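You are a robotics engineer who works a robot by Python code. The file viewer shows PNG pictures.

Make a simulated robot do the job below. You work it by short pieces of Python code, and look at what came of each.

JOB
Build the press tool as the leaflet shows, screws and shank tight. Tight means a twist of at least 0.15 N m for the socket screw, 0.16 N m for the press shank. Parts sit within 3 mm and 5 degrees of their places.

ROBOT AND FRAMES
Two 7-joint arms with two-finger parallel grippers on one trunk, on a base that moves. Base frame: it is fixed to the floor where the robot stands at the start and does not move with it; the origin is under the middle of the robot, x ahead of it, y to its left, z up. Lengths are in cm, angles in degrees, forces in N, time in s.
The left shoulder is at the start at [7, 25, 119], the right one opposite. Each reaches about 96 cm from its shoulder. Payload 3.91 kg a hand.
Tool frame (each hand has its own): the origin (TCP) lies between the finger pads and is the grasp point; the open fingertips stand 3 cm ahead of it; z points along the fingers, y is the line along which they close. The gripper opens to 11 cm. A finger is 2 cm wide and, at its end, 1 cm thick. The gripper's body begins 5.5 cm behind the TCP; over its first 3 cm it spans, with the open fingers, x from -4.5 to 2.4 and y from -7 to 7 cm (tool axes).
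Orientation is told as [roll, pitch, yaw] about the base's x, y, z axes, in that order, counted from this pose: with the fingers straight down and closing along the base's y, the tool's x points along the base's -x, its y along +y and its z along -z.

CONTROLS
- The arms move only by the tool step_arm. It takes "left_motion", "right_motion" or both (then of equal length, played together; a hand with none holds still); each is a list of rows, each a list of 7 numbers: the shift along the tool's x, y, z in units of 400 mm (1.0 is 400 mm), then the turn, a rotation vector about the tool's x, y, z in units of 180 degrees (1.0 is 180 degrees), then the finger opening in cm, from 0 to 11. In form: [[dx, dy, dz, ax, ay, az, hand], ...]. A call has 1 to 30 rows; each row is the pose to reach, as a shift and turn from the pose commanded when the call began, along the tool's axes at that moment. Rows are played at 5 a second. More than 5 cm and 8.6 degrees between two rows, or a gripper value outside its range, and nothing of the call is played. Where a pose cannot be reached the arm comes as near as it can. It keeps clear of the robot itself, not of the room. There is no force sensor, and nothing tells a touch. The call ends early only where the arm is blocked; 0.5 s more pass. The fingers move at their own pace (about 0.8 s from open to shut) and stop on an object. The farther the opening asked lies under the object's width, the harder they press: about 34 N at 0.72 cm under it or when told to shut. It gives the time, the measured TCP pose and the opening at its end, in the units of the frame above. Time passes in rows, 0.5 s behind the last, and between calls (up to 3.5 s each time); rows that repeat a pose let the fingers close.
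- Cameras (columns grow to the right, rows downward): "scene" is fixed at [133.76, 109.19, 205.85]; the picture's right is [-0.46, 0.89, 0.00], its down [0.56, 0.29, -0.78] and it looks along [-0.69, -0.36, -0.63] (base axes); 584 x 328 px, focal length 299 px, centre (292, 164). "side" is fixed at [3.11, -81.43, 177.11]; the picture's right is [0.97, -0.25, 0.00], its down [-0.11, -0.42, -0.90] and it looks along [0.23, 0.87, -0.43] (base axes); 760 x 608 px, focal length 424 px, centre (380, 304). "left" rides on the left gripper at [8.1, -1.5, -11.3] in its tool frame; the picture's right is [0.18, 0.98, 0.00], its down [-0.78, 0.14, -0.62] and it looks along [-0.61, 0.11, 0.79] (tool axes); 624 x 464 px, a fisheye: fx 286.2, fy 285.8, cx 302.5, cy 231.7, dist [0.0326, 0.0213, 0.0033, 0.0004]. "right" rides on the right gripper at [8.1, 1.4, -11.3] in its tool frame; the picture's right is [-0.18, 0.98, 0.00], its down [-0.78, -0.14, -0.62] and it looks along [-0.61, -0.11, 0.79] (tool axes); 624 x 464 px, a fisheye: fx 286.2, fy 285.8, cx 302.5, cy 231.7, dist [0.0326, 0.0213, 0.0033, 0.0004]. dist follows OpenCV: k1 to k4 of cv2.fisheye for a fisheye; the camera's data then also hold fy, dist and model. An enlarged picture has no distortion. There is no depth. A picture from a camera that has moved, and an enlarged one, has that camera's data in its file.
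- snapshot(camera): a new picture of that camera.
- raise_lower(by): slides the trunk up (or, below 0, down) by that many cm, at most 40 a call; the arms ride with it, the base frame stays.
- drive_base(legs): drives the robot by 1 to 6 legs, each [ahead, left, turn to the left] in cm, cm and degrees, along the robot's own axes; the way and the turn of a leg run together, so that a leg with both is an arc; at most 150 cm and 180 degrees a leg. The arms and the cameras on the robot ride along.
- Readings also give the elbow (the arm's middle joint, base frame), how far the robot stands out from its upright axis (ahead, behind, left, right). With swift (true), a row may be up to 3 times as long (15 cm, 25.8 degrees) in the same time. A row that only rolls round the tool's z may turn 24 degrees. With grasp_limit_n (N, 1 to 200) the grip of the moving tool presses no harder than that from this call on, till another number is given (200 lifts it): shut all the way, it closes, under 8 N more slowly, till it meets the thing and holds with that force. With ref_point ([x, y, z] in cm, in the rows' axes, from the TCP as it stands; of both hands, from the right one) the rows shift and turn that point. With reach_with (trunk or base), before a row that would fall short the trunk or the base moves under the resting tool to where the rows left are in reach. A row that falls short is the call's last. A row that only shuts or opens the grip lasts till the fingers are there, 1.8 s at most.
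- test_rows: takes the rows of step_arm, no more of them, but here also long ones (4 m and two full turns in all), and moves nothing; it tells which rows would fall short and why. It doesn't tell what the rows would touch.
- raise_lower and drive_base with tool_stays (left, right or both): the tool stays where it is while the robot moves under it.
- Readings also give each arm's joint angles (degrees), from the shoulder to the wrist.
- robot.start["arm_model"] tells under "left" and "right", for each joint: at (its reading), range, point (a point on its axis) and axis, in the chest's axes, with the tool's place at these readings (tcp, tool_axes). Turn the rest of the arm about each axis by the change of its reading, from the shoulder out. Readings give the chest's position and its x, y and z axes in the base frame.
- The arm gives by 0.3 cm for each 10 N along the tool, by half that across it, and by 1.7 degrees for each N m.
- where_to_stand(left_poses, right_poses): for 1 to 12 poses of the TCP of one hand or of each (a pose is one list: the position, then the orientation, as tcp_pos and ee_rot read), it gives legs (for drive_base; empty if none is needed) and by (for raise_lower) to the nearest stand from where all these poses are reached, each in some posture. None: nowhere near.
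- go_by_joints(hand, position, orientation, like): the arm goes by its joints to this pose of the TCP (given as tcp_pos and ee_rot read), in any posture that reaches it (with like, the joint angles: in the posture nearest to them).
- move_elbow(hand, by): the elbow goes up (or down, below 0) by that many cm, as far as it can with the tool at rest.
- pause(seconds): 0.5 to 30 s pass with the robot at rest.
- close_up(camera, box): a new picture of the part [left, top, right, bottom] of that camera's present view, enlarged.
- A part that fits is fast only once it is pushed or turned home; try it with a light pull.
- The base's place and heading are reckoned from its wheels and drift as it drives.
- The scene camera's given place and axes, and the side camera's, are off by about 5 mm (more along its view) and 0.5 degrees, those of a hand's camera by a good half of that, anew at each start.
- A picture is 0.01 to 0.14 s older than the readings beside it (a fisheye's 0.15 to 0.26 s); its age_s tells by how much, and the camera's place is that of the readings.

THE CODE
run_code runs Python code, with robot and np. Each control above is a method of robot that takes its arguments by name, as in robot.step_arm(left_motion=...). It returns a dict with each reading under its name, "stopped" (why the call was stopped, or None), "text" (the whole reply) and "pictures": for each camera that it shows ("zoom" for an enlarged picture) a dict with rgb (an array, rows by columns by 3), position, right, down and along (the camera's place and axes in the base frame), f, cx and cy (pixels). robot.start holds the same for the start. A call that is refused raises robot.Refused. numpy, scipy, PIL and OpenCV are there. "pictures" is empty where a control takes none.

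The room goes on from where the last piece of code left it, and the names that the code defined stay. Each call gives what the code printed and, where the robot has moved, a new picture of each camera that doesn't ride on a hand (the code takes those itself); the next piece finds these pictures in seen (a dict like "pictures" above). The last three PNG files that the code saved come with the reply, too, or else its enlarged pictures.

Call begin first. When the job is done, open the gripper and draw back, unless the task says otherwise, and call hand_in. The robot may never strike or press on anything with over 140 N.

Request:
begin()

```text
The code runs in /workdir/runs/start0.
clock: 0.0
left_tcp_pos: [54.07, 38.94, 117.19]
left_ee_rot: [-0.1, 0.2, 0.1]
left_grip_width: 11.01
left_joint angles: [91.8, 62.2, -65.4, 102.1, 96.7, -115.2, 41.6]
left_elbow: [27.26, 59.43, 120.59]
right_tcp_pos: [48.69, -11.49, 113.6]
right_ee_rot: [-0.1, 0.1, 0.0]
right_grip_width: 11.0
right_joint angles: [98.0, 35.6, -77.6, 113.7, -77.1, 102.8, -99.7]
right_elbow: [40.19, -46.73, 123.96]
trunk travel left (down, up): [-62.5, 31.5]
robot x, y, heading: [0.16, 0.07, -0.1]
stands out: [59.8, 29.0, 67.7, 54.0]
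chest position: [0.43, 0.16, 119.02]
chest axes: [[1.0, 0.0, -0.0038], [0.0, 1.0, -0.0009], [0.0038, 0.0009, 1.0]]
at 0 s; pictures: scene, side
```

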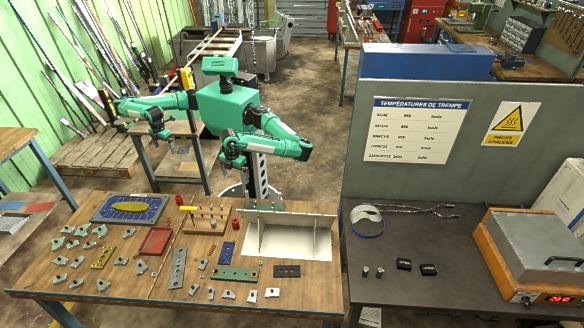

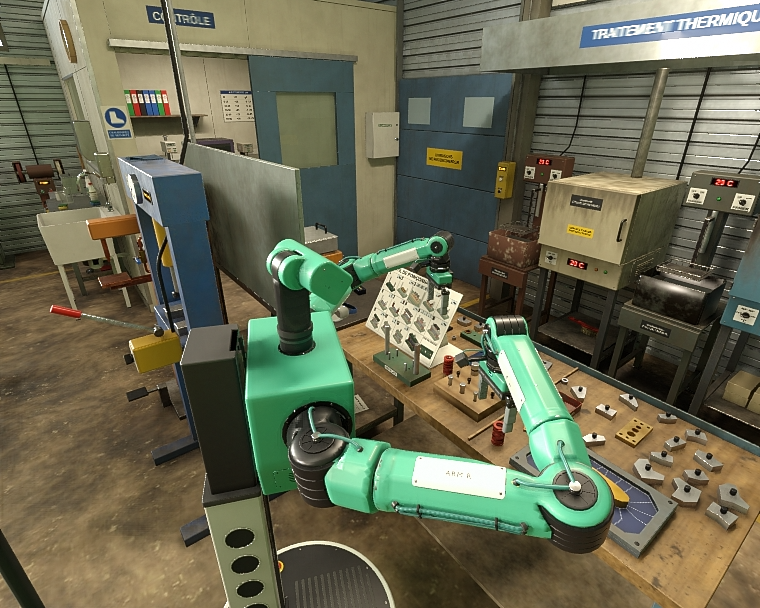

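```python
from PIL import Image
import cv2
def save(p,name,scale=1):
    im=Image.fromarray(np.asarray(p['rgb']).astype(np.uint8))
    if scale!=1: im=im.resize((int(im.width*scale),int(im.height*scale)),Image.LANCZOS)
    im.save(name)
r=robot.close_up(camera='side',box=[355,255,475,385]); print(r['text'])
save(r['pictures']['zoom'],'a.png')
print({k:v for k,v in r['pictures']['zoom'].items() if k!='rgb'}, r['pictures']['zoom']['rgb'].shape)
r=robot.snapshot(camera='left'); save(r['pictures']['left'],'b.png'); print(r['text'])
r=robot.snapshot(camera='right'); save(r['pictures']['right'],'c.png')
print({k:v for k,v in r['pictures']['right'].items() if k!='rgb'})
print(robot.start.keys())
print(robot.start['arm_model'])
```

```text
4.68 times; it has an f, cx and cy of its own
{'position': array([  3.11, -81.43, 177.11]), 'right': array([ 0.9673, -0.2538,  0.    ]), 'down': array([-0.1095, -0.4171, -0.9022]), 'along': array([ 0.229 ,  0.8727, -0.4312]), 'f': 1984.7, 'cx': 216.3, 'cy': 229.2, 'age_s': 0.049} (608, 760, 3)
taken
{'position': array([ 40.81, -10.05, 124.76]), 'right': array([ 1.787e-01,  9.839e-01, -4.000e-04]), 'down': array([ 0.7773, -0.141 ,  0.6131]), 'along': array([ 0.6032, -0.1099, -0.7901]), 'f': 286.2, 'cx': 302.5, 'cy': 231.7, 'fy': 285.8, 'dist': array([0.0326, 0.0213, 0.0033, 0.0004]), 'model': 'fisheye', 'age_s': 0.247}
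dict_keys(['stopped', 'text', 'clock', 'left_tcp_pos', 'left_ee_rot', 'left_grip_width', 'left_joint angles', 'left_elbow', 'right_tcp_pos', 'right_ee_rot', 'right_grip_width', 'right_joint angles', 'right_elbow', 'trunk travel left (down, up)', 'robot x, y, heading', 'stands out', 'chest position', 'chest axes', 'pictures', 'arm_model'])
{'left': {'at': [91.79, 62.18, -65.42, 102.07, 96.67, -115.23, 41.6], 'range': [[-66.0, 170.0], [-23.0, 147.0], [-147.0, 147.0], [2.0, 144.0], [-164.0, 164.0], [-115.0, 115.0], [-172.0, 172.0]], 'point': [[6.55, 17.34, 0.07], [6.55, 24.9, 0.08], [12.15, 35.51, 0.28], [26.79, 59.42, 1.65], [36.01, 53.87, 6.96], [52.98, 38.76, 17.78], [53.01, 38.77, 12.28]], 'axis': [[0.0, -1.0, -0.0009], [-0.035, -0.0009, 0.9994], [-0.4664, -0.8844, -0.0171], [0.3994, -0.1934, -0.8962], [-0.6743, 0.6003, -0.43], [-0.6633, -0.7483, -0.0046], [-0.0063, -0.0006, 1.0]], 'slides': [False, False, False, False, False, False, False], 'tcp': [53.1, 38.78, -1.22], 'tool_axes': [[-1.0, -0.0008, -0.0063], [-0.0008, 1.0, 0.0006], [0.0063, 0.0006, -1.0]]}, 'right': {'at': [98.02, 35.58, -77.59, 113.66, -77.06, 102.8, -99.74], 'range': [[-66.0, 170.0], [-23.0, 147.0], [-147.0, 147.0], [2.0, 144.0], [-164.0, 164.0], [-115.0, 115.0], [-172.0, 172.0]], 'point': [[6.55, -17.54, 0.04], [6.55, -25.1, 0.04], [16.21, -32.09, 1.43], [39.81, -46.79, 5.27], [43.65, -35.85, 8.36], [47.78, -11.67, 13.98], [47.81, -11.67, 8.48]], 'axis': [[0.0, -1.0, -0.0009], [0.1433, 0.0008, -0.9897], [0.8049, -0.582, 0.116], [-0.2637, -0.1756, 0.9485], [0.1639, 0.9608, 0.2234], [-0.9855, 0.1696, -0.0064], [0.0066, 0.0008, -1.0]], 'slides': [False, False, False, False, False, False, False], 'tcp': [47.9, -11.66, -5.02], 'tool_axes': [[-1.0, 0.0005, -0.0066], [0.0004, 1.0, 0.0008], [0.0066, 0.0008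, -1.0]]}}
at 0 s; pictures: a.png, b.png, c.png
```

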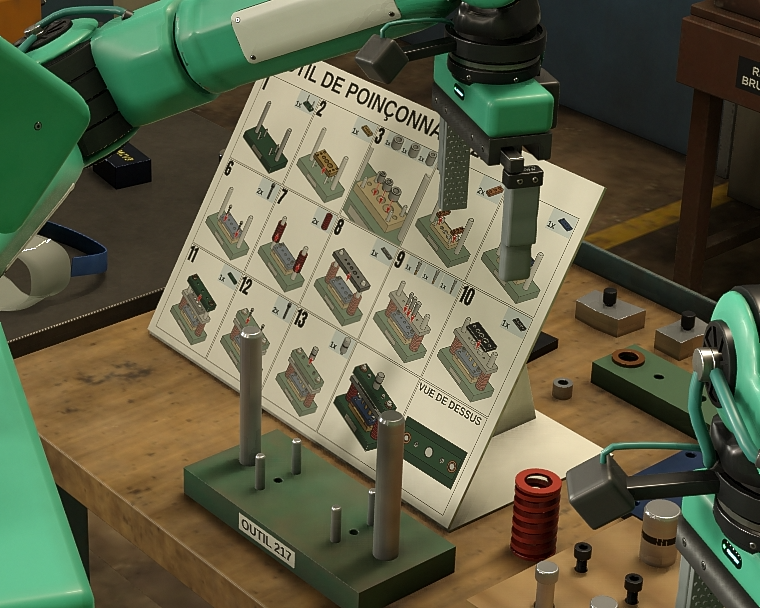

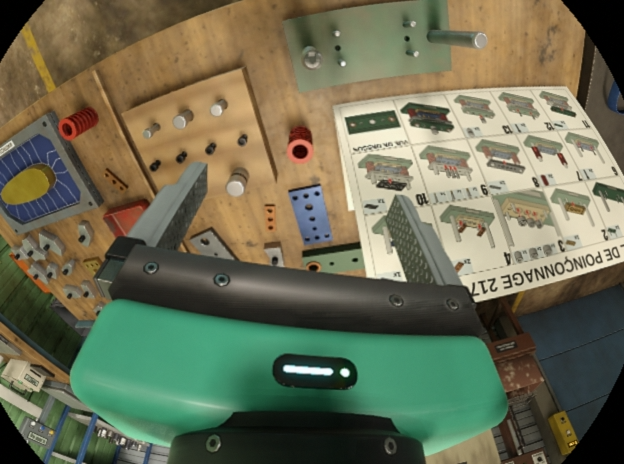

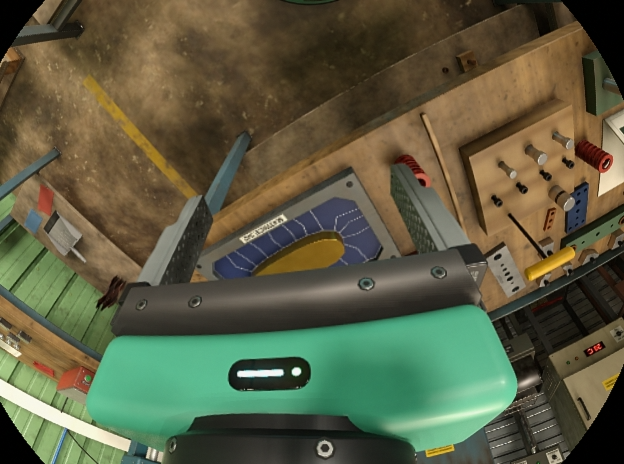

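```python
def zoom(cam,box,name=None,rot=False):
    r=robot.close_up(camera=cam,box=[int(b) for b in box]); p=r['pictures']['zoom']
    if name:
        im=Image.fromarray(np.asarray(p['rgb']).astype(np.uint8))
        if rot: im=im.rotate(180)
        im.save(name)
    return p
p=zoom('left',[330,80,624,300],'a.png',True); print({k:v for k,v in p.items() if k!='rgb'},p['rgb'].shape)
p=zoom('scene',[20,180,190,310],'b.png')
p=zoom('scene',[150,180,350,315],'c.png')
```

```text
{'position': array([ 45.81,  37.48, 128.57]), 'right': array([-0.1782,  0.984 , -0.001 ]), 'down': array([0.7762, 0.1412, 0.6146]), 'along': array([ 0.6049,  0.1087, -0.7889]), 'f': 247.0, 'cx': 94.1, 'cy': 529.5, 'age_s': 0.181} (624, 624, 3)
at 0 s; pictures: a.png, b.png, c.png
```

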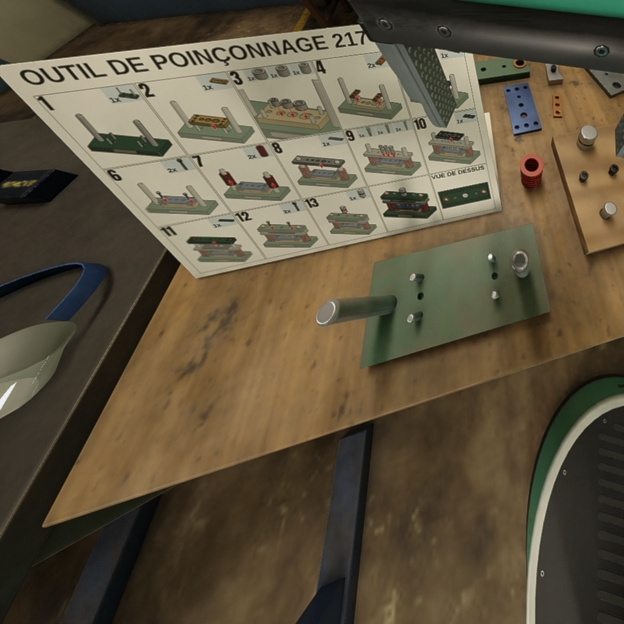

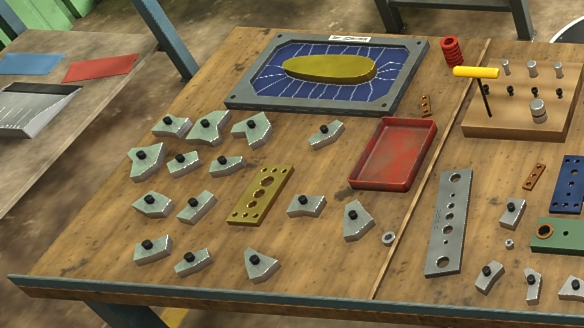

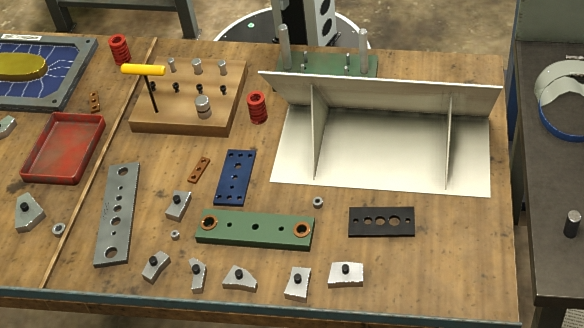

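```python
p=zoom('left',[540,170,624,250],'a.png',True)
p=zoom('left',[480,175,570,255],'b.png',True)
p=zoom('left',[420,190,510,270],'c.png',True)
```

```text
at 0 s; pictures: a.png, b.png, c.png
```

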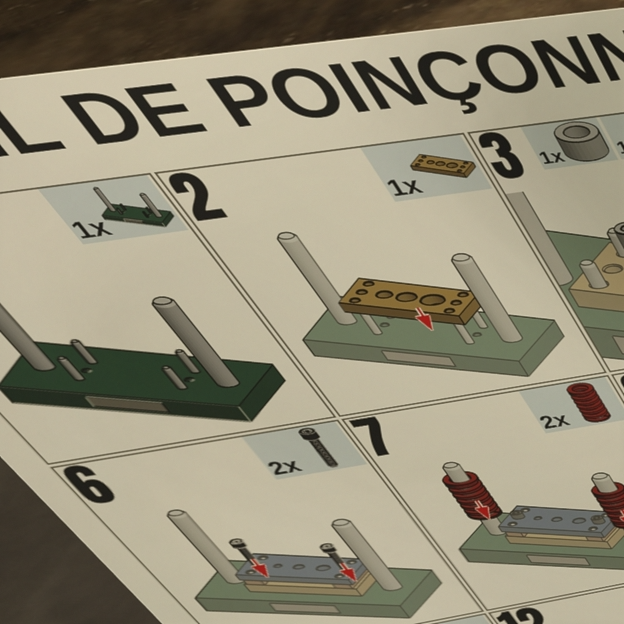

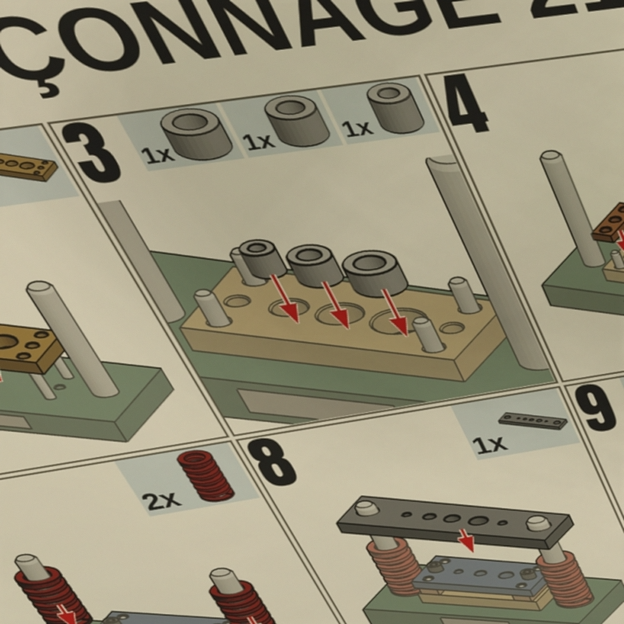

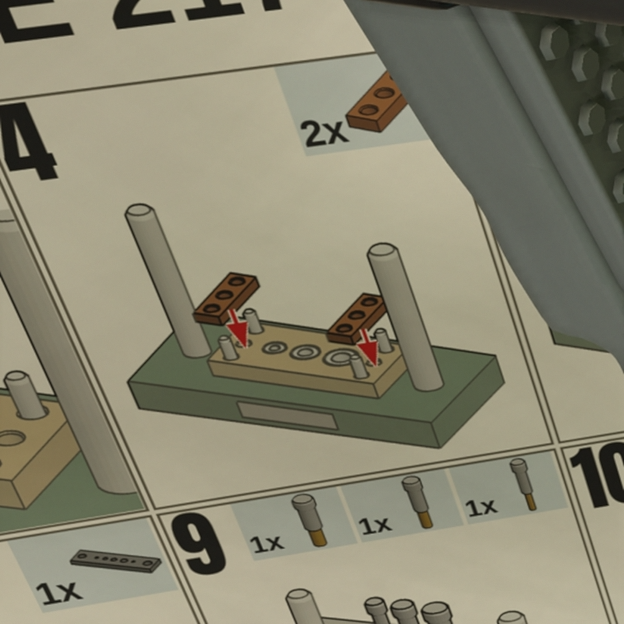

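```python
p=zoom('left',[520,125,610,185],'a.png',True)
p=zoom('left',[465,125,540,195],'b.png',True)
p=zoom('left',[410,130,485,200],'c.png',True)
```

```text
at 0 s; pictures: a.png, b.png, c.png
```

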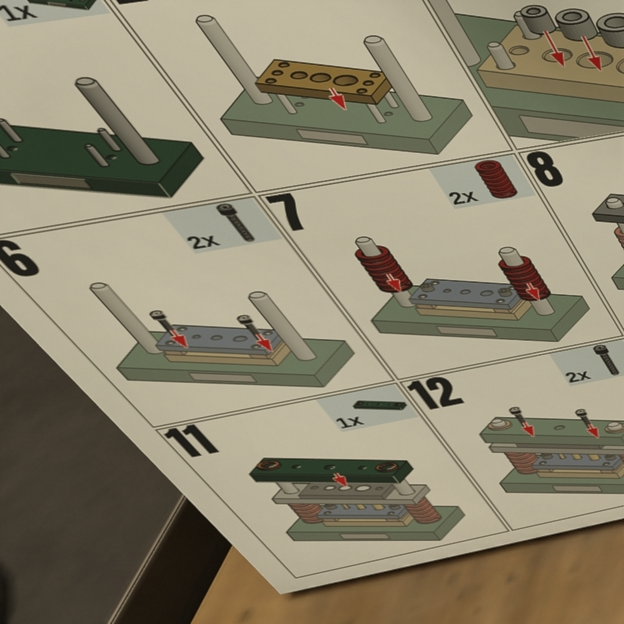

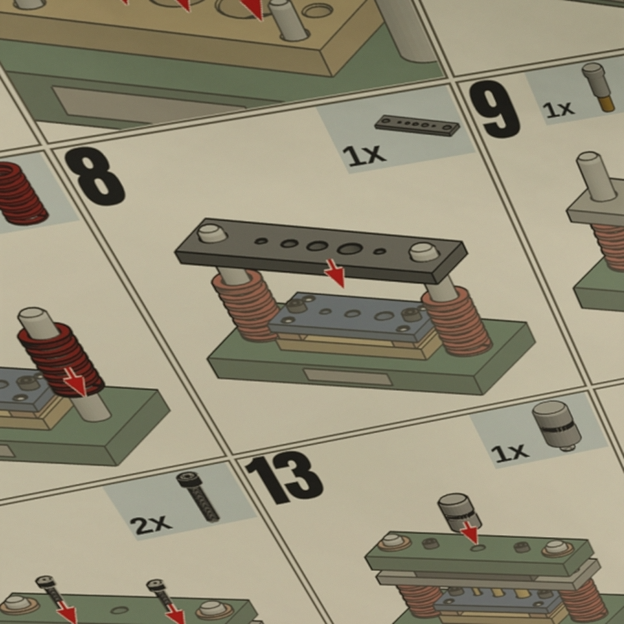

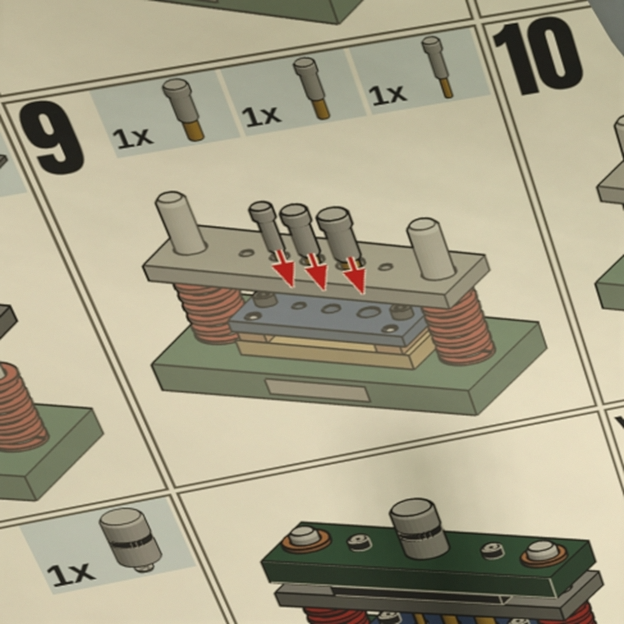

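```python
p=zoom('left',[345,135,425,205],'a.png',True)
p=zoom('left',[490,80,590,130],'b.png',True)
p=zoom('left',[430,80,510,135],'c.png',True)
```

```text
at 0 s; pictures: a.png, b.png, c.png
```

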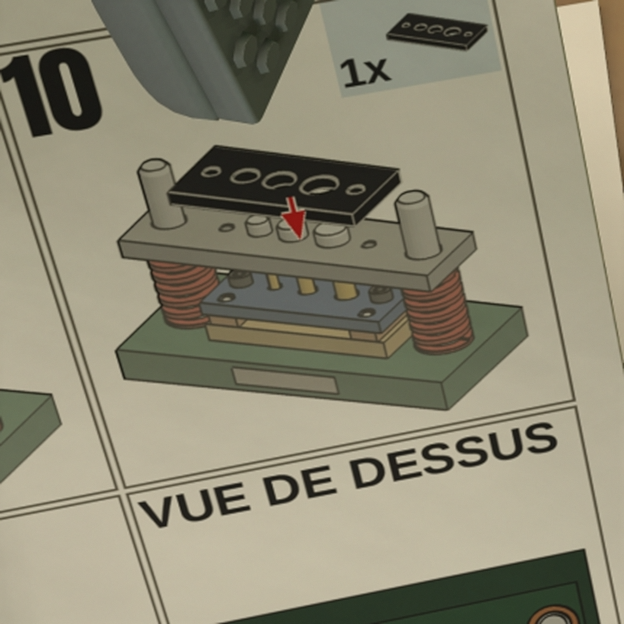

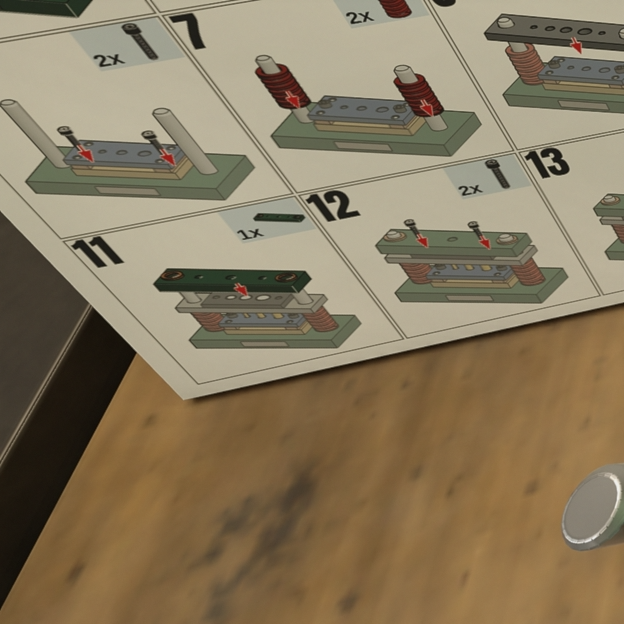

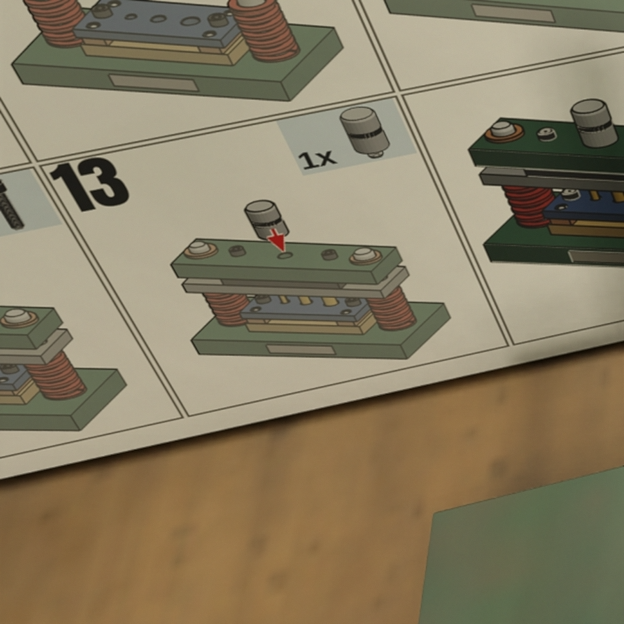

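```python
p=zoom('left',[390,85,465,145],'a.png',True)
p=zoom('left',[338,92,408,148],'b.png',True)
p=zoom('side',[425,275,465,325],'c.png')
```

```text
at 0 s; pictures: a.png, b.png, c.png
```

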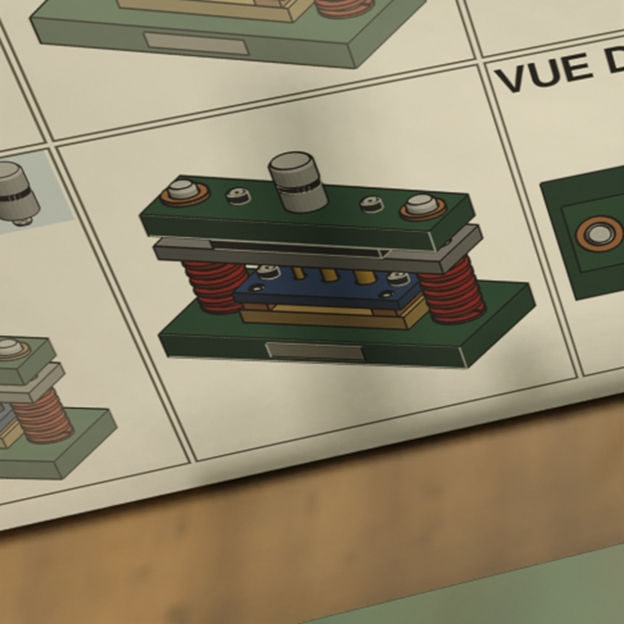

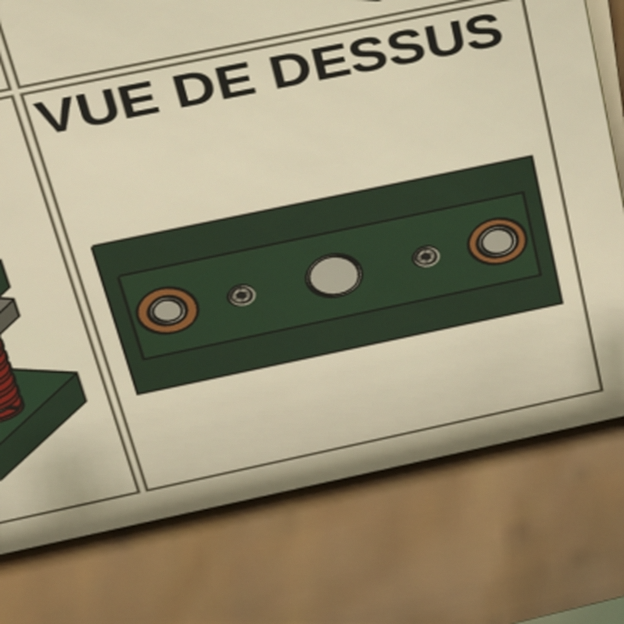

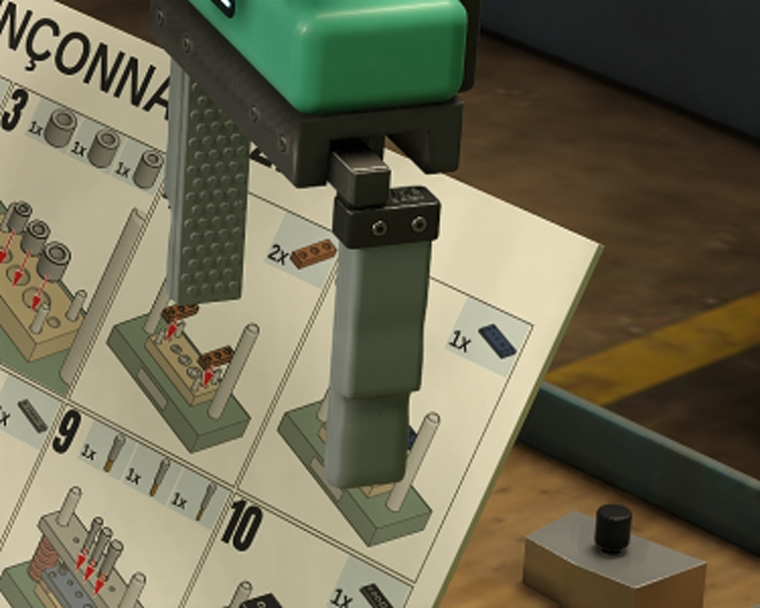

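```python
from scipy.spatial.transform import Rotation as Rot
from scipy.optimize import least_squares
np.set_printoptions(precision=3,suppress=True,linewidth=160)
R0=np.diag([-1.,1,-1])
def Rof(e): return Rot.from_euler('xyz',e,degrees=True).as_matrix()@R0
def eof(R): return Rot.from_matrix(R@R0.T).as_euler('xyz',degrees=True)
def camR(p): return np.array([p['right'],p['down'],p['along']],float).T
def ray(p,uv):
    uv=np.atleast_2d(np.array(uv,float))
    if p.get('model')=='fisheye':
        K=np.array([[p['f'],0,p['cx']],[0,p['fy'],p['cy']],[0,0,1]])
        n=cv2.fisheye.undistortPoints(uv.reshape(-1,1,2),K,np.array(p['dist'],float)).reshape(-1,2)
    else:
        n=(uv-[p['cx'],p['cy']])/p['f']
    d=np.c_[n,np.ones(len(n))]@camR(p).T
    return d/np.linalg.norm(d,axis=1)[:,None]
def proj(p,X):
    X=np.atleast_2d(np.array(X,float)); c=(X-p['position'])@camR(p)
    if p.get('model')=='fisheye':
        r=np.hypot(c[:,0],c[:,1]); th=np.arctan2(r,c[:,2]); k=p['dist']
        td=th*(1+k[0]*th**2+k[1]*th**4+k[2]*th**6+k[3]*th**8)
        s=td/np.maximum(r,1e-9)
        return np.c_[p['f']*c[:,0]*s+p['cx'],p['fy']*c[:,1]*s+p['cy']]
    return np.c_[p['f']*c[:,0]/c[:,2]+p['cx'],p['f']*c[:,1]/c[:,2]+p['cy']]
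def onz(p,uv,z):
    d=ray(p,uv); t=(z-p['position'][2])/d[:,2]
    return (p['position']+d*t[:,None]).squeeze()
def tri(obs):
    A=np.zeros((3,3));b=np.zeros(3)
    for p,uv in obs:
        d=ray(p,uv)[0];M=np.eye(3)-np.outer(d,d);A+=M;b+=M@p['position']
    X=np.linalg.solve(A,b)
    return X,[float(np.linalg.norm(np.cross(X-p['position'],ray(p,uv)[0]))) for p,uv in obs]
pl=zoom('left',[270,0,500,110],'a.png')
ps=zoom('side',[365,335,445,395],'b.png')
pc=zoom('scene',[165,180,265,250],'c.png')
```

```text
at 0 s; pictures: a.png, b.png, c.png
```

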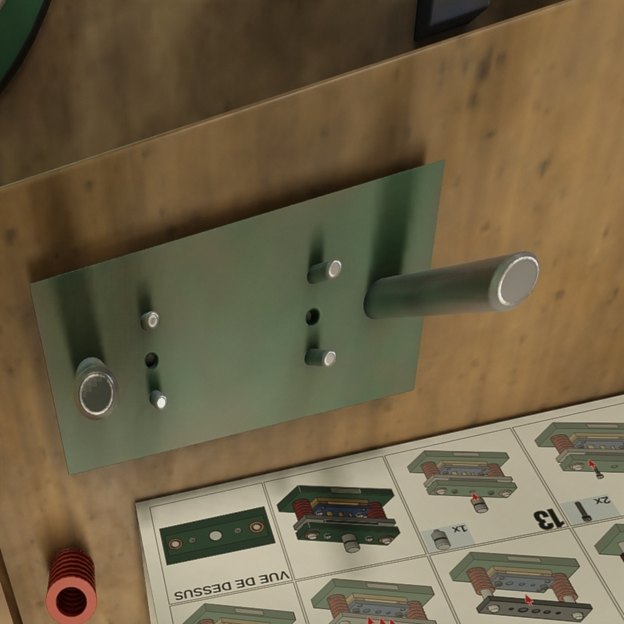

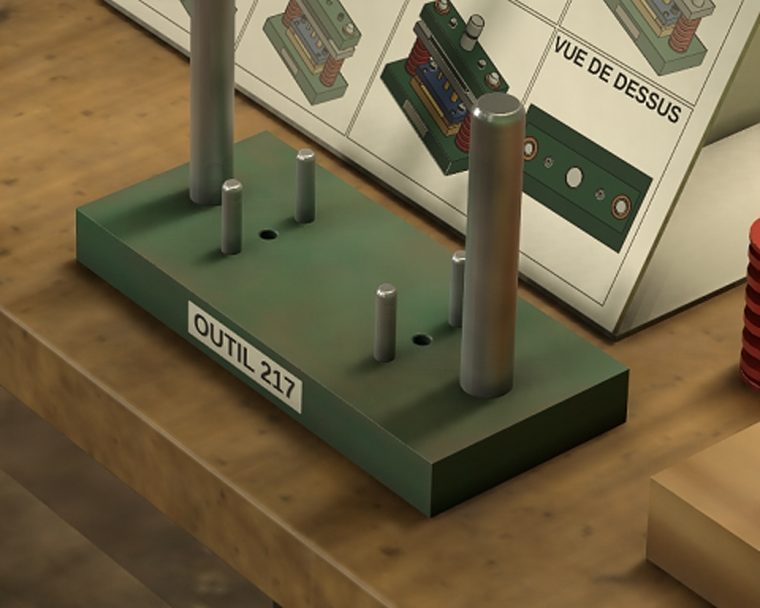

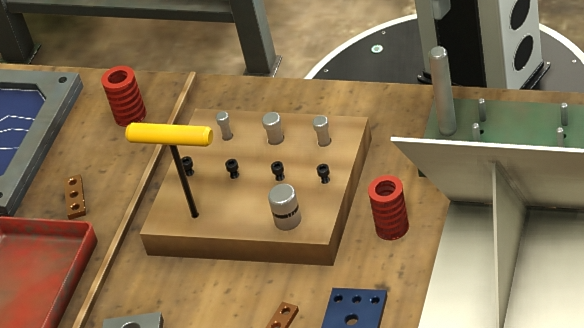

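```python
pts={'c_nearR':((31,283),(433,463)),'c_nearL':((444,160),(77,209)),'c_farL':((414,390),(268,131)),'c_farR':((70,473),(629,369)),
'holeR':((152,360),(422,340)),'holeL':((312,317),(268,234)),'postR':((96,394),(499,105)),'dowNR':((150,320),(386,288)),'dowNL':((334,269),(232,183)),'dowFL':((329,358),(306,153)),'dowFR':((160,401),(459,254))}
for k,(a,b) in pts.items(): print(k,*tri([(pl,a),(ps,b)]))
X=tri([(pl,(31,283)),(ps,(433,463))])[0]
for z in [80,81,82,83,84,85,86,87,88]: print(z,onz(ps,(432,517),z))
```

```text
c_nearR [44.225 34.419 88.395] [0.3546563071529607, 0.3546563071529506]
c_nearL [35.758 54.368 88.641] [0.2484810357459783, 0.24848103574597724]
c_farL [44.907 58.259 88.618] [0.32173199499353844, 0.32173199499355276]
c_farR [53.368 38.257 88.306] [0.38046510598159344, 0.3804651059816153]
holeR [46.358 42.053 88.433] [0.3183438316192629, 0.3183438316192783]
holeL [42.716 50.576 88.61 ] [0.26078315138754254, 0.2607831513875394]
postR [ 47.827  38.574 100.741] [0.2834030430393072, 0.28340304303929914]
dowNR [44.608 41.14  91.7  ] [0.2304817227741301, 0.2304817227741286]
dowNL [40.984 49.793 91.774] [0.23590926209953686, 0.2359092620995426]
dowFL [44.452 51.238 91.75 ] [0.2638475554216317, 0.26384755542163585]
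dowFR [48.03  42.659 91.689] [0.2461971868270115, 0.24619718682701502]
80 [47.302 41.839 80.   ]
81 [46.847 40.57  81.   ]
82 [46.392 39.301 82.   ]
83 [45.937 38.031 83.   ]
84 [45.482 36.762 84.   ]
85 [45.027 35.492 85.   ]
86 [44.572 34.223 86.   ]
87 [44.117 32.954 87.   ]
88 [43.662 31.684 88.   ]
at 0 s; pictures: none, as the robot has not moved
```

```python
def ortho(p,z,c,w,h,s,yaw=0):
    # image up = forward (yaw dir), image right = -left ; c centre (x,y); s px/cm
    W=int(w*s);H=int(h*s)
    u,v=np.meshgrid(np.arange(W),np.arange(H))
    a=-(v-H/2)/s; b=-(u-W/2)/s
    cy,sy=np.cos(np.radians(yaw)),np.sin(np.radians(yaw))
    X=np.stack([c[0]+a*cy-b*sy,c[1]+a*sy+b*cy,np.full(a.shape,z)],-1).reshape(-1,3)
    uv=proj(p,X).reshape(H,W,2).astype(np.float32)
    return cv2.remap(np.asarray(p['rgb']).astype(np.uint8),uv[...,0],uv[...,1],cv2.INTER_CUBIC)
def grid(im,c,s,step=10,col=(0,255,255)):
    im=im.copy();H,W=im.shape[:2]
    for x in np.arange(np.ceil((c[0]-H/2/s)/step)*step,c[0]+H/2/s,step):
        v=int(round(H/2-(x-c[0])*s)); cv2.line(im,(0,v),(W,v),col,1); cv2.putText(im,'%g'%x,(2,v-2),0,0.45,col,1)
    for y in np.arange(np.ceil((c[1]-W/2/s)/step)*step,c[1]+W/2/s,step):
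        u=int(round(W/2-(y-c[1])*s)); cv2.line(im,(u,0),(u,H),col,1); cv2.putText(im,'%g'%y,(u+2,12),0,0.45,col,1)
    return im
c=(70,25);s=9
acc=np.zeros((int(100*s),int(130*s),3),np.uint8)
for box in [[0,175,130,260],[0,240,130,325],[110,175,240,260],[110,240,240,325],[220,175,350,260],[220,240,350,325]]:
    p=zoom('scene',box); o=ortho(p,86.5,c,130,100,s); m=o.sum(2)>0
    m=cv2.erode(m.astype(np.uint8),np.ones((5,5)))>0; acc[m]=o[m]
Image.fromarray(grid(acc,c,s)).save('a.png')
```

```text
at 0 s; pictures: a.png
```

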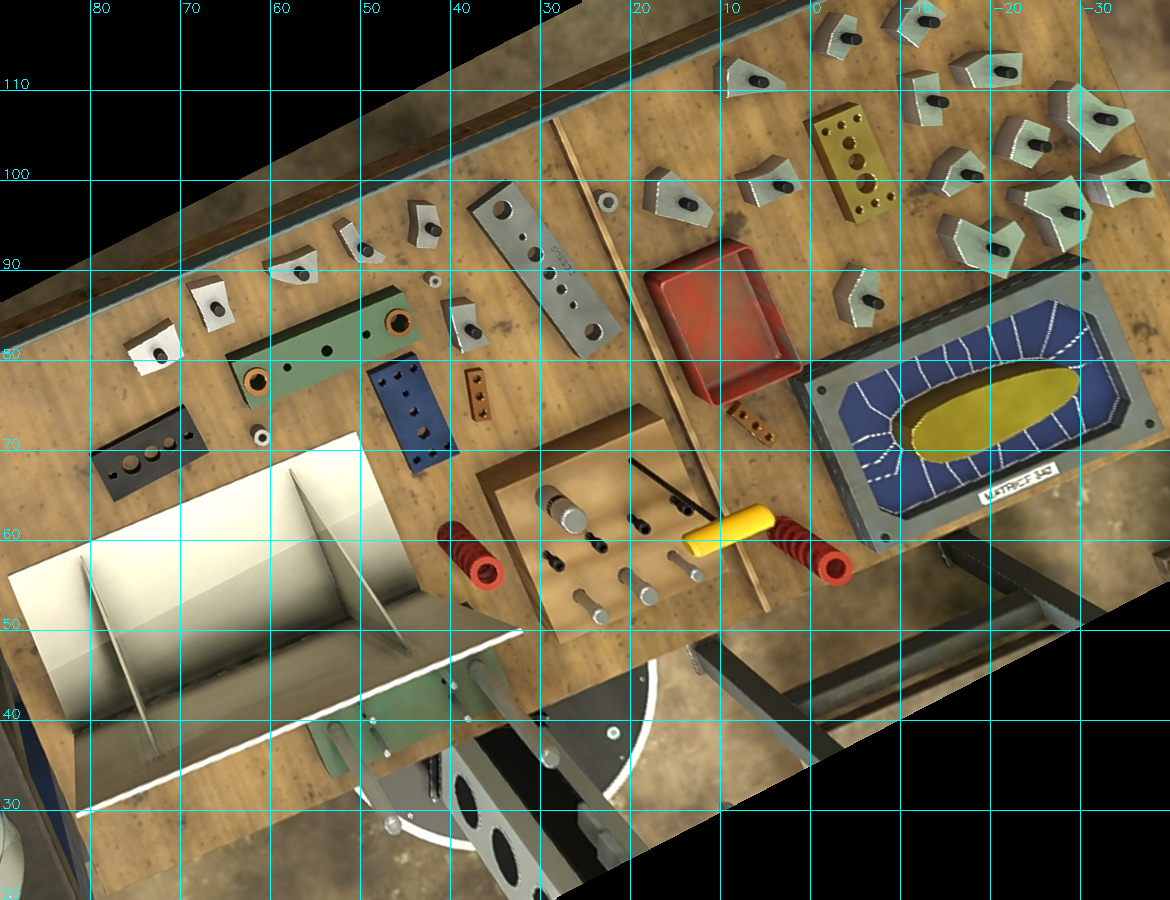

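```python
pr=zoom('right',[200,0,600,180],'a.png',True)
ps2=zoom('side',[250,340,560,608],'b.png')
pc2=zoom('scene',[0,150,380,328],'c.png')
```

```text
at 0 s; pictures: a.png, b.png, c.png
```

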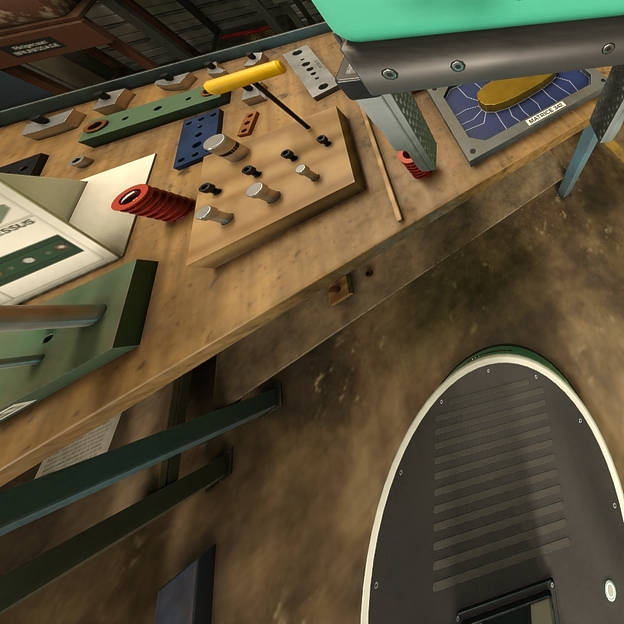

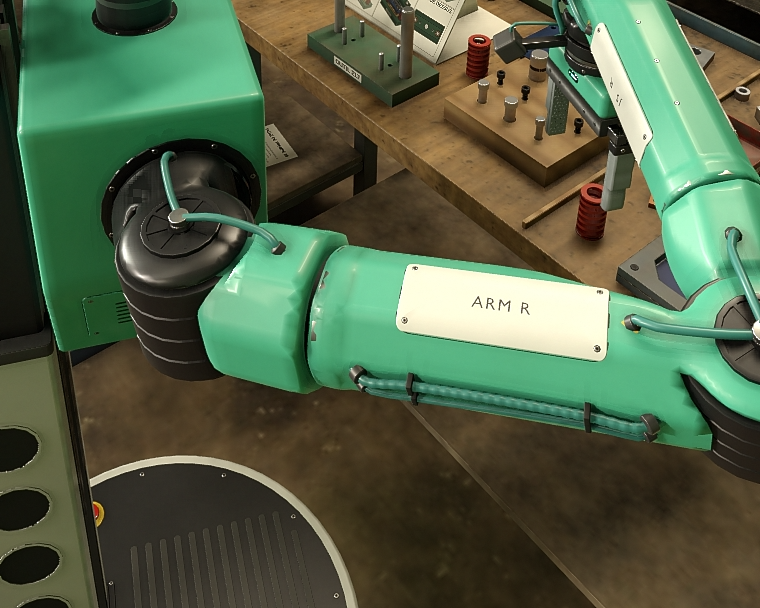

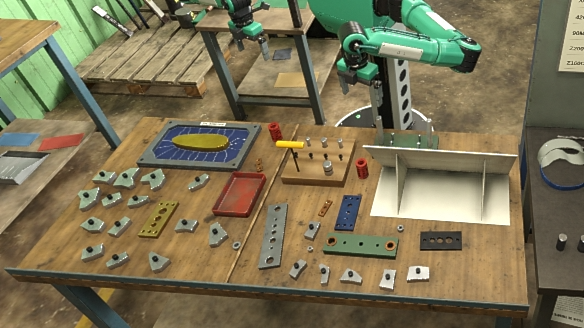

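```python
def r180(uv,n=624): return (n-1-uv[0],n-1-uv[1])
th=np.radians(23.0); A_=np.array([np.cos(th),np.sin(th),0]);B_=np.array([-np.sin(th),np.cos(th),0])
def ab(X): X=np.array(X); return np.array([X@A_,X@B_,X[...,2]]).T
for uv in [(275,398),(565,195),(225,465)]: print('foot',ab(onz(pr,r180(uv),0)))
n1=np.cross(*ray(pr,[r180((250,390)),r180((480,238))])); n2=np.cross(*ray(ps2,[(410,405),(600,606)]))
print('dir',np.cross(n1,n2)/np.linalg.norm(np.cross(n1,n2)))
for uv in [(250,390),(480,238)]:
    d=ray(pr,r180(uv))[0]; t=((ps2['position']-pr['position'])@n2)/(d@n2); print('shelf',ab(pr['position']+t*d))
for uv in [(0,478),(200,352),(400,222),(560,135)]: print('edge',ab(onz(pr,r180(uv),86)))
for uv in [(495,348),(365,580),(400,440)]: print('robot base',onz(pr,r180(uv),25),onz(pr,r180(uv),30))
# leaflet top corner
print(ab(tri([(seen['scene'] if 'seen' in globals() and seen else robot.start['pictures']['scene'],(238.3,209.7)),(robot.start['pictures']['side'],(462,295))])[0]))
```

```text
foot [55.009 57.526  0.   ]
foot [ 53.047 -70.85    0.   ]
foot [47.692 70.904  0.   ]
dir [ 0.359 -0.932  0.045]
shelf [56.801 48.524 22.427]
shelf [ 54.293 -24.617  25.714]
edge [48.665 22.19  86.   ]
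edge [49.057  7.564 86.   ]
edge [ 50.231 -15.938  86.   ]
edge [ 48.804 -46.084  86.   ]
robot base [29.631 -2.906 25.   ] [30.191 -3.264 30.   ]
robot base [ 0.106 28.558 25.   ] [ 2.146 26.623 30.   ]
robot base [17.334 23.214 25.   ] [18.51  21.547 30.   ]
[ 82.366  18.973 112.487]
at 0 s; pictures: none, as the robot has not moved
```

```python
S0=robot.start['pictures']
for nm,a,b in [('panel top near',(359.5,79.5),(299,169)),('press top',(361,43),(118,160)),('press top2',(358,52),(140,182))]:
    X,e=tri([(S0['scene'],a),(S0['side'],b)]); print(nm,X,ab(X),e)
for uv in [(342,198),(350,303),(584,208),(338,202),(343,316),(5,291),(80,191)]:
    print(uv,ab(onz(S0['scene'],uv,86)),ab(onz(S0['scene'],uv,80)))
p=zoom('side',[100,120,400,400],'a.png')
p=zoom('scene',[300,20,584,328],'b.png')
```

```text
panel top near [ 15.142  79.425 155.223] [ 44.973  67.195 155.223] [0.1369215248002221, 0.13692152480019595]
press top [-37.073  64.559 157.923] [ -8.901  73.913 157.923] [3.7513947127251317, 3.7513947127250717]
press top2 [-32.985  64.648 152.76 ] [ -5.102  72.397 152.76 ] [2.370519523156156, 2.370519523156165]
(342, 198) [45.122 67.204 86.   ] [39.081 68.153 80.   ]
(350, 303) [104.848  67.204  86.   ] [101.797  68.153  80.   ]
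(584, 208) [ 42.849 197.27   86.   ] [ 36.694 204.731  80.   ]
(338, 202) [48.403 64.833 86.   ] [42.526 65.664 80.   ]
(343, 316) [110.255  64.083  86.   ] [107.474  64.875  80.   ]
(5, 291) [110.639 -76.379  86.   ] [107.878 -82.619  80.   ]
(80, 191) [ 50.841 -82.737  86.   ] [ 45.086 -89.294  80.   ]
at 0 s; pictures: a.png, b.png
```

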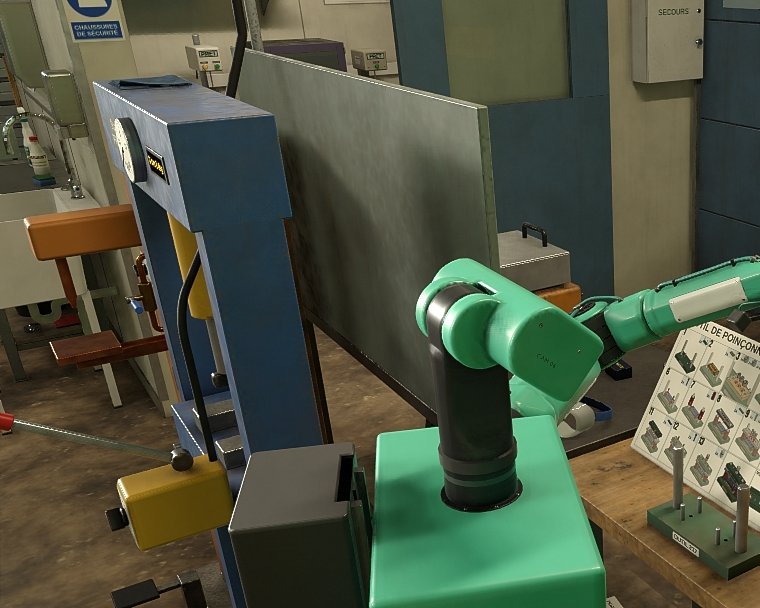

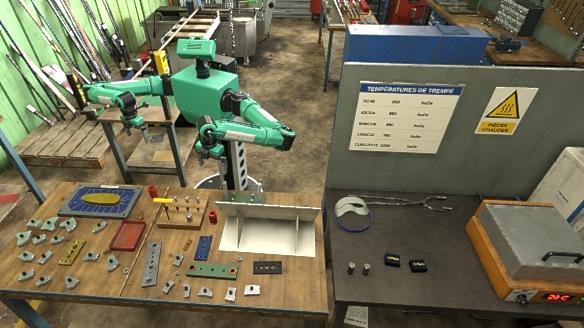

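```python
ST=dict(robot.start)
def upd(r):
    for k,v in r.items():
        if k not in('pictures','text'): ST[k]=v
    if r.get('stopped'): print('STOPPED:',r['stopped'])
    return r
r=upd(robot.raise_lower(by=18)); print(r['text'])
r=upd(robot.drive_base(legs=[[21.3,0.3,0],[0,0,23.1]])); print(r['text'])
```

```text
clock: 2.8
left_tcp_pos: [54.1, 38.98, 135.31]
left_ee_rot: [-0.1, 0.3, 0.1]
left_grip_width: 11.01
left_joint angles: [91.6, 62.1, -65.2, 102.0, 96.7, -115.4, 41.6]
left_elbow: [27.45, 59.17, 138.34]
right_tcp_pos: [48.78, -11.49, 131.57]
right_ee_rot: [-0.1, 0.2, 0.0]
right_grip_width: 11.0
right_joint angles: [98.1, 35.5, -77.6, 113.6, -76.9, 102.9, -99.7]
right_elbow: [40.09, -46.44, 142.16]
trunk travel left (down, up): [-80.5, 13.5]
robot x, y, heading: [0.16, 0.07, -0.1]
stands out: [59.9, 29.0, 67.7, 54.0]
chest position: [0.62, -0.02, 136.84]
chest axes: [[1.0, 0.0, -0.0041], [0.0, 1.0, -0.0009], [0.0041, 0.0009, 1.0]]
clock: 6.4
left_tcp_pos: [56.21, 57.09, 135.31]
left_ee_rot: [0.0, 0.1, 22.8]
left_grip_width: 11.01
left_joint angles: [91.7, 62.1, -65.1, 102.0, 96.7, -115.4, 41.6]
left_elbow: [23.83, 65.54, 138.1]
right_tcp_pos: [70.82, 8.54, 131.63]
right_ee_rot: [0.0, 0.0, 22.7]
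right_grip_width: 11.0
right_joint angles: [98.1, 35.6, -77.5, 113.6, -76.9, 102.9, -99.7]
right_elbow: [76.73, -27.4, 142.0]
trunk travel left (down, up): [-80.4, 13.6]
robot x, y, heading: [21.61, 0.15, 22.4]
stands out: [59.8, 29.0, 67.8, 53.9]
chest position: [21.86, 0.48, 136.9]
chest axes: [[0.9225, 0.386, -0.0037], [-0.3861, 0.9225, -0.0013], [0.0029, 0.0026, 1.0]]
at 6 s; pictures: scene, side
```

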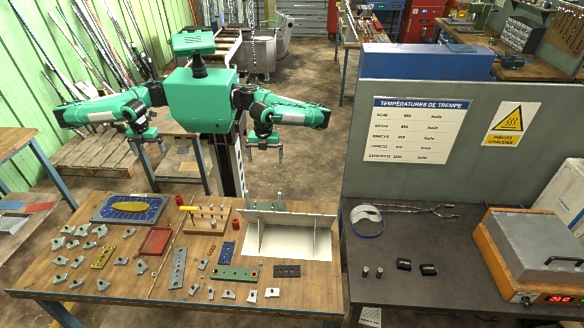

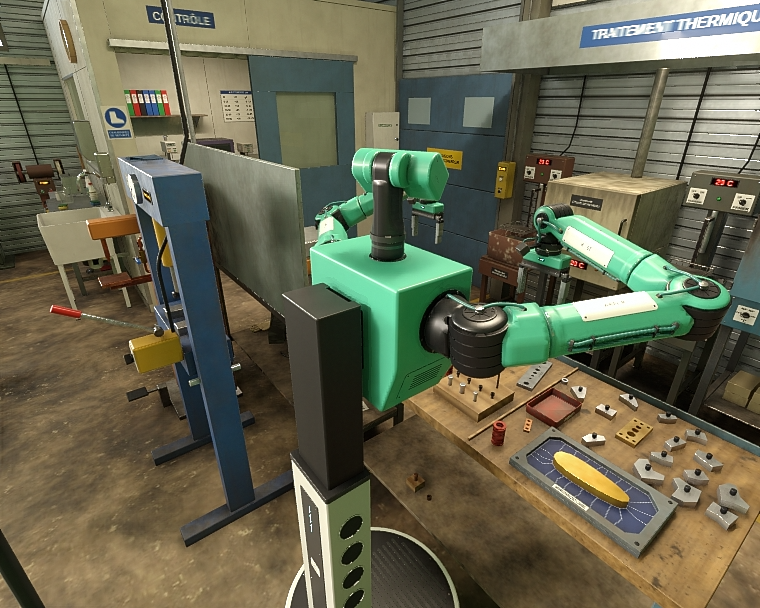

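```python
LIB1=r'''
WY=23.0
RW=Rot.from_euler('z',WY,degrees=True).as_matrix()   # W->base
def toW(X): return np.array(X,float)@RW
def toB(X): return np.array(X,float)@RW.T
def rv(v): return Rot.from_rotvec(np.radians(np.array(v,float))).as_matrix()
def rvec(R): return np.degrees(Rot.from_matrix(R).as_rotvec())
def Rz(a): return rv([0,0,a])
def Ry(a): return rv([0,a,0])
def Rx(a): return rv([a,0,0])
def down(yaw=0,pitch=0,roll=0):
    # yaw 0: camera on the robot side. pitch>0: camera side goes down? (turn about tool y)
    return Rz(yaw)@R0@Ry(pitch)@Rx(roll)
def meas(h): return toW(ST[h+'_tcp_pos']), RW.T@Rof(ST[h+'_ee_rot'])
def camW(p):
    q=dict(p)
    for k in ('position','right','down','along'): q[k]=toW(p[k])
    return q
def sync(h=None):
    for k in ([h] if h else ['left','right']): CMD[k]=meas(k)
def rows_for(h,way,step=2.0,astep=6.0,grip=None,start=None):
    P0,Q0=start or CMD[h]; out=[];P,Q=P0,Q0
    for P1,Q1 in way:
        P1=np.array(P1,float); d=np.linalg.norm(P1-P); w=rvec(Q.T@Q1)
        n=max(1,int(np.ceil(d/step-1e-6)),int(np.ceil(np.linalg.norm(w)/astep-1e-6)))
        for i in range(1,n+1): out.append((P+(P1-P)*i/n,Q@rv(w*i/n)))
        P,Q=P1,Q1
    return out
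def enc(base,poses,g):
    P0,Q0=base; rows=[];prev=np.zeros(3)
    for P,Q in poses:
        w=rvec(Q0.T@Q)
        rows.append([float(x) for x in list(Q0.T@(P-P0)/40)+list(w/180)]+[float(g)])
    return rows
def play(h,poses,grip=None,quiet=False,**kw):
    if grip is not None: GR[h]=grip
    i=0
    while i<len(poses):
        n=0
        while n<30 and i+n<len(poses) and (n==0 or np.linalg.norm(rvec(CMD[h][1].T@poses[i+n][1]))<172): n+=1
        ch=poses[i:i+n]
        r=upd(robot.step_arm(**{h+'_motion':enc(CMD[h],ch,GR[h])},**kw)); ST['last']=r
        CMD[h]=ch[-1]; i+=n
        if r.get('stopped'):
            print(r['text']); sync(h); raise RuntimeError('stopped')
    if not quiet: show(h)
def show(h):
    P,Q=meas(h);Pc,Qc=CMD[h]
    print(h,'P',P.round(2),'err',(P-Pc).round(2),'rerr',rvec(Q@Qc.T).round(1),'grip',ST[h+'_grip_width'],'J',np.round(ST[h+'_joint angles']).astype(int),'elb',toW(ST[h+'_elbow']).round(0),'t',ST['clock'])
def move(h,P=None,Q=None,grip=None,step=3.0,astep=7.0,hold=0,quiet=False,**kw):
    P=CMD[h][0] if P is None else np.array(P,float); Q=CMD[h][1] if Q is None else Q
    ps=rows_for(h,[(P,Q)],step,astep); ps+= [ps[-1]]*hold
    play(h,ps,grip,quiet,**kw)
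def path(h,way,grip=None,step=3.0,astep=7.0,hold=0,quiet=False,**kw):
    ps=rows_for(h,way,step,astep); ps+=[ps[-1]]*hold; play(h,ps,grip,quiet,**kw)
def rel(h,d=(0,0,0),w=(0,0,0),**kw): move(h,CMD[h][0]+np.array(d,float),rv(w)@CMD[h][1],**kw)
def grip(h,g,n=1,**kw): play(h,[CMD[h]]*n,g,**kw)
def test(h,way):
    ps=rows_for(h,way,15,40)[:30]
    r=robot.test_rows(**{h+'_motion':enc(CMD[h],ps,GR[h])}); return r['text']
def gbj(h,P,Q,like=None):
    kw={} if like is None else {'like':[float(x) for x in like]}
    r=upd(robot.go_by_joints(hand=h,position=[float(x) for x in toB(P)],orientation=[float(x) for x in eof(RW@Q)],**kw))
    CMD[h]=(np.array(P,float),Q)
    if r.get('stopped'): sync(h)
    show(h)
def trunk(by,stays=None):
    kw={} if stays is None else {'tool_stays':stays}
    r=upd(robot.raise_lower(by=float(by),**kw))
    for h in ('left','right'):
        if stays not in (h,'both'): CMD[h]=(CMD[h][0]+[0,0,by],CMD[h][1])
        show(h)
def fix(p,h):
    q=camW(p); q['cam']=h
    if h in ('left','right'):
        q['raw']=(q['position'].copy(),camR(q)); q['tcp']=meas(h)
        q=recal(q)
    return q
def recal(q):
    h=q['cam']; C,Rc=q['raw']; U,_,Vt=np.linalg.svd(Rc); Rc=U@Vt
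    dt,dw=CAL[h]; R2=Rc@rv(dw); q=dict(q)
    q['position']=C+Rc@dt; q['right'],q['down'],q['along']=R2.T
    return q
def snap(h,name=None,rot=False,scale=1):
    p=fix(robot.snapshot(camera=h)['pictures'][h],h)
    if name: out(p['rgb'],name,rot,scale)
    return p
def out(a,name,rot=False,scale=1):
    im=Image.fromarray(np.asarray(a).astype(np.uint8))
    if rot: im=im.rotate(180)
    if scale!=1: im=im.resize((int(im.width*scale),int(im.height*scale)),Image.LANCZOS)
    im.save(name)
def zoom(cam,box,name=None,rot=False):
    p=fix(robot.close_up(camera=cam,box=[int(round(b)) for b in box])['pictures']['zoom'],cam)
    if name: out(p['rgb'],name,rot)
    return p
def zat(cam,X,size,name=None,rot=False,base=None):
    # enlarged picture round world point X; size = box width in px of the plain picture
    b=base or snap(cam); u,v=proj(b,X)[0]; H,W=b['rgb'].shape[:2]
    s=size/2; u=min(max(u,s),W-s); v=min(max(v,s),H-s)
    return zoom(cam,[u-s,v-s,u+s,v+s],name,rot)
'''
CMD={};GR={'left':11,'right':11};CAL={'left':(np.zeros(3),np.zeros(3)),'right':(np.zeros(3),np.zeros(3))}
exec(LIB1); open('lib1.py','w').write(LIB1)
sync(); show('left'); show('right')
pl=snap('left','a.png',True);pr=snap('right','b.png',True)
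for h,p in (('left',pl),('right',pr)):
    P,Q=meas(h); print(Q.T@(p['position']-P), Q.T@camR(p))
```

```text
left P [ 74.05  30.59 135.31] err [0. 0. 0.] rerr [0. 0. 0.] grip 11.01 J [  92   62  -65  102   97 -115   42] elb [ 48.  51. 138.] t 6.4
right P [ 68.53 -19.81 131.63] err [0. 0. 0.] rerr [0. 0. 0.] grip 11.0 J [  98   36  -78  114  -77  103 -100] elb [ 60. -55. 142.] t 6.4
[  8.169  -1.401 -11.206] [[ 0.177 -0.777 -0.604]
 [ 0.984  0.14   0.108]
 [ 0.001 -0.613  0.79 ]]
[  8.003   1.364 -11.16 ] [[-0.179 -0.776 -0.605]
 [ 0.984 -0.139 -0.113]
 [ 0.003 -0.615  0.789]]
at 6 s; pictures: a.png, b.png
```

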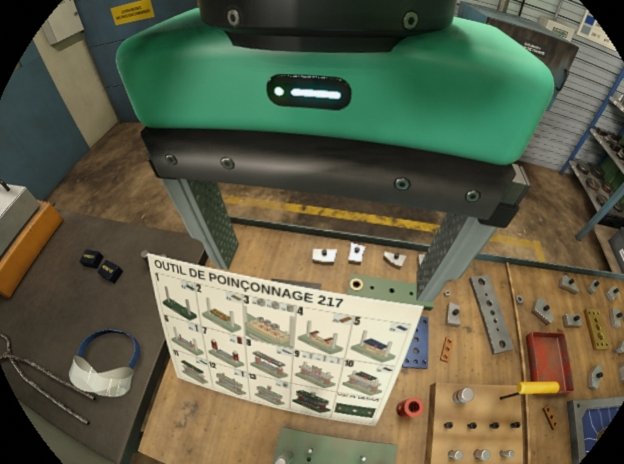

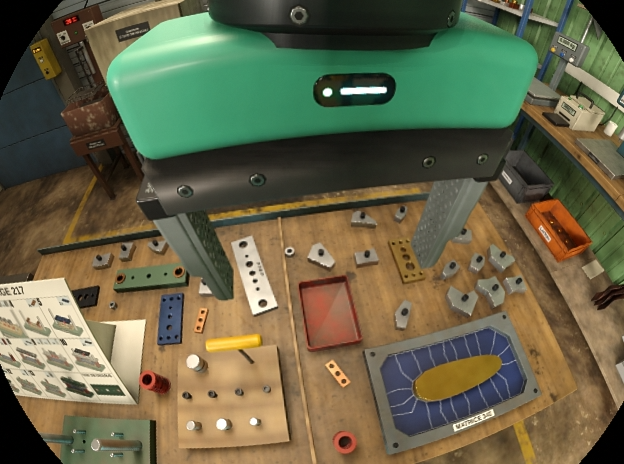

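```python
p=zoom('left',[624-425,464-375,624-345,464-305],'a.png',True)
p=zoom('left',[624-255,464-412,624-175,464-352],'b.png',True)
p=zoom('right',[624-300,464-455,624-170,464-325],'c.png',True)
```

```text
at 6 s; pictures: a.png, b.png, c.png
```

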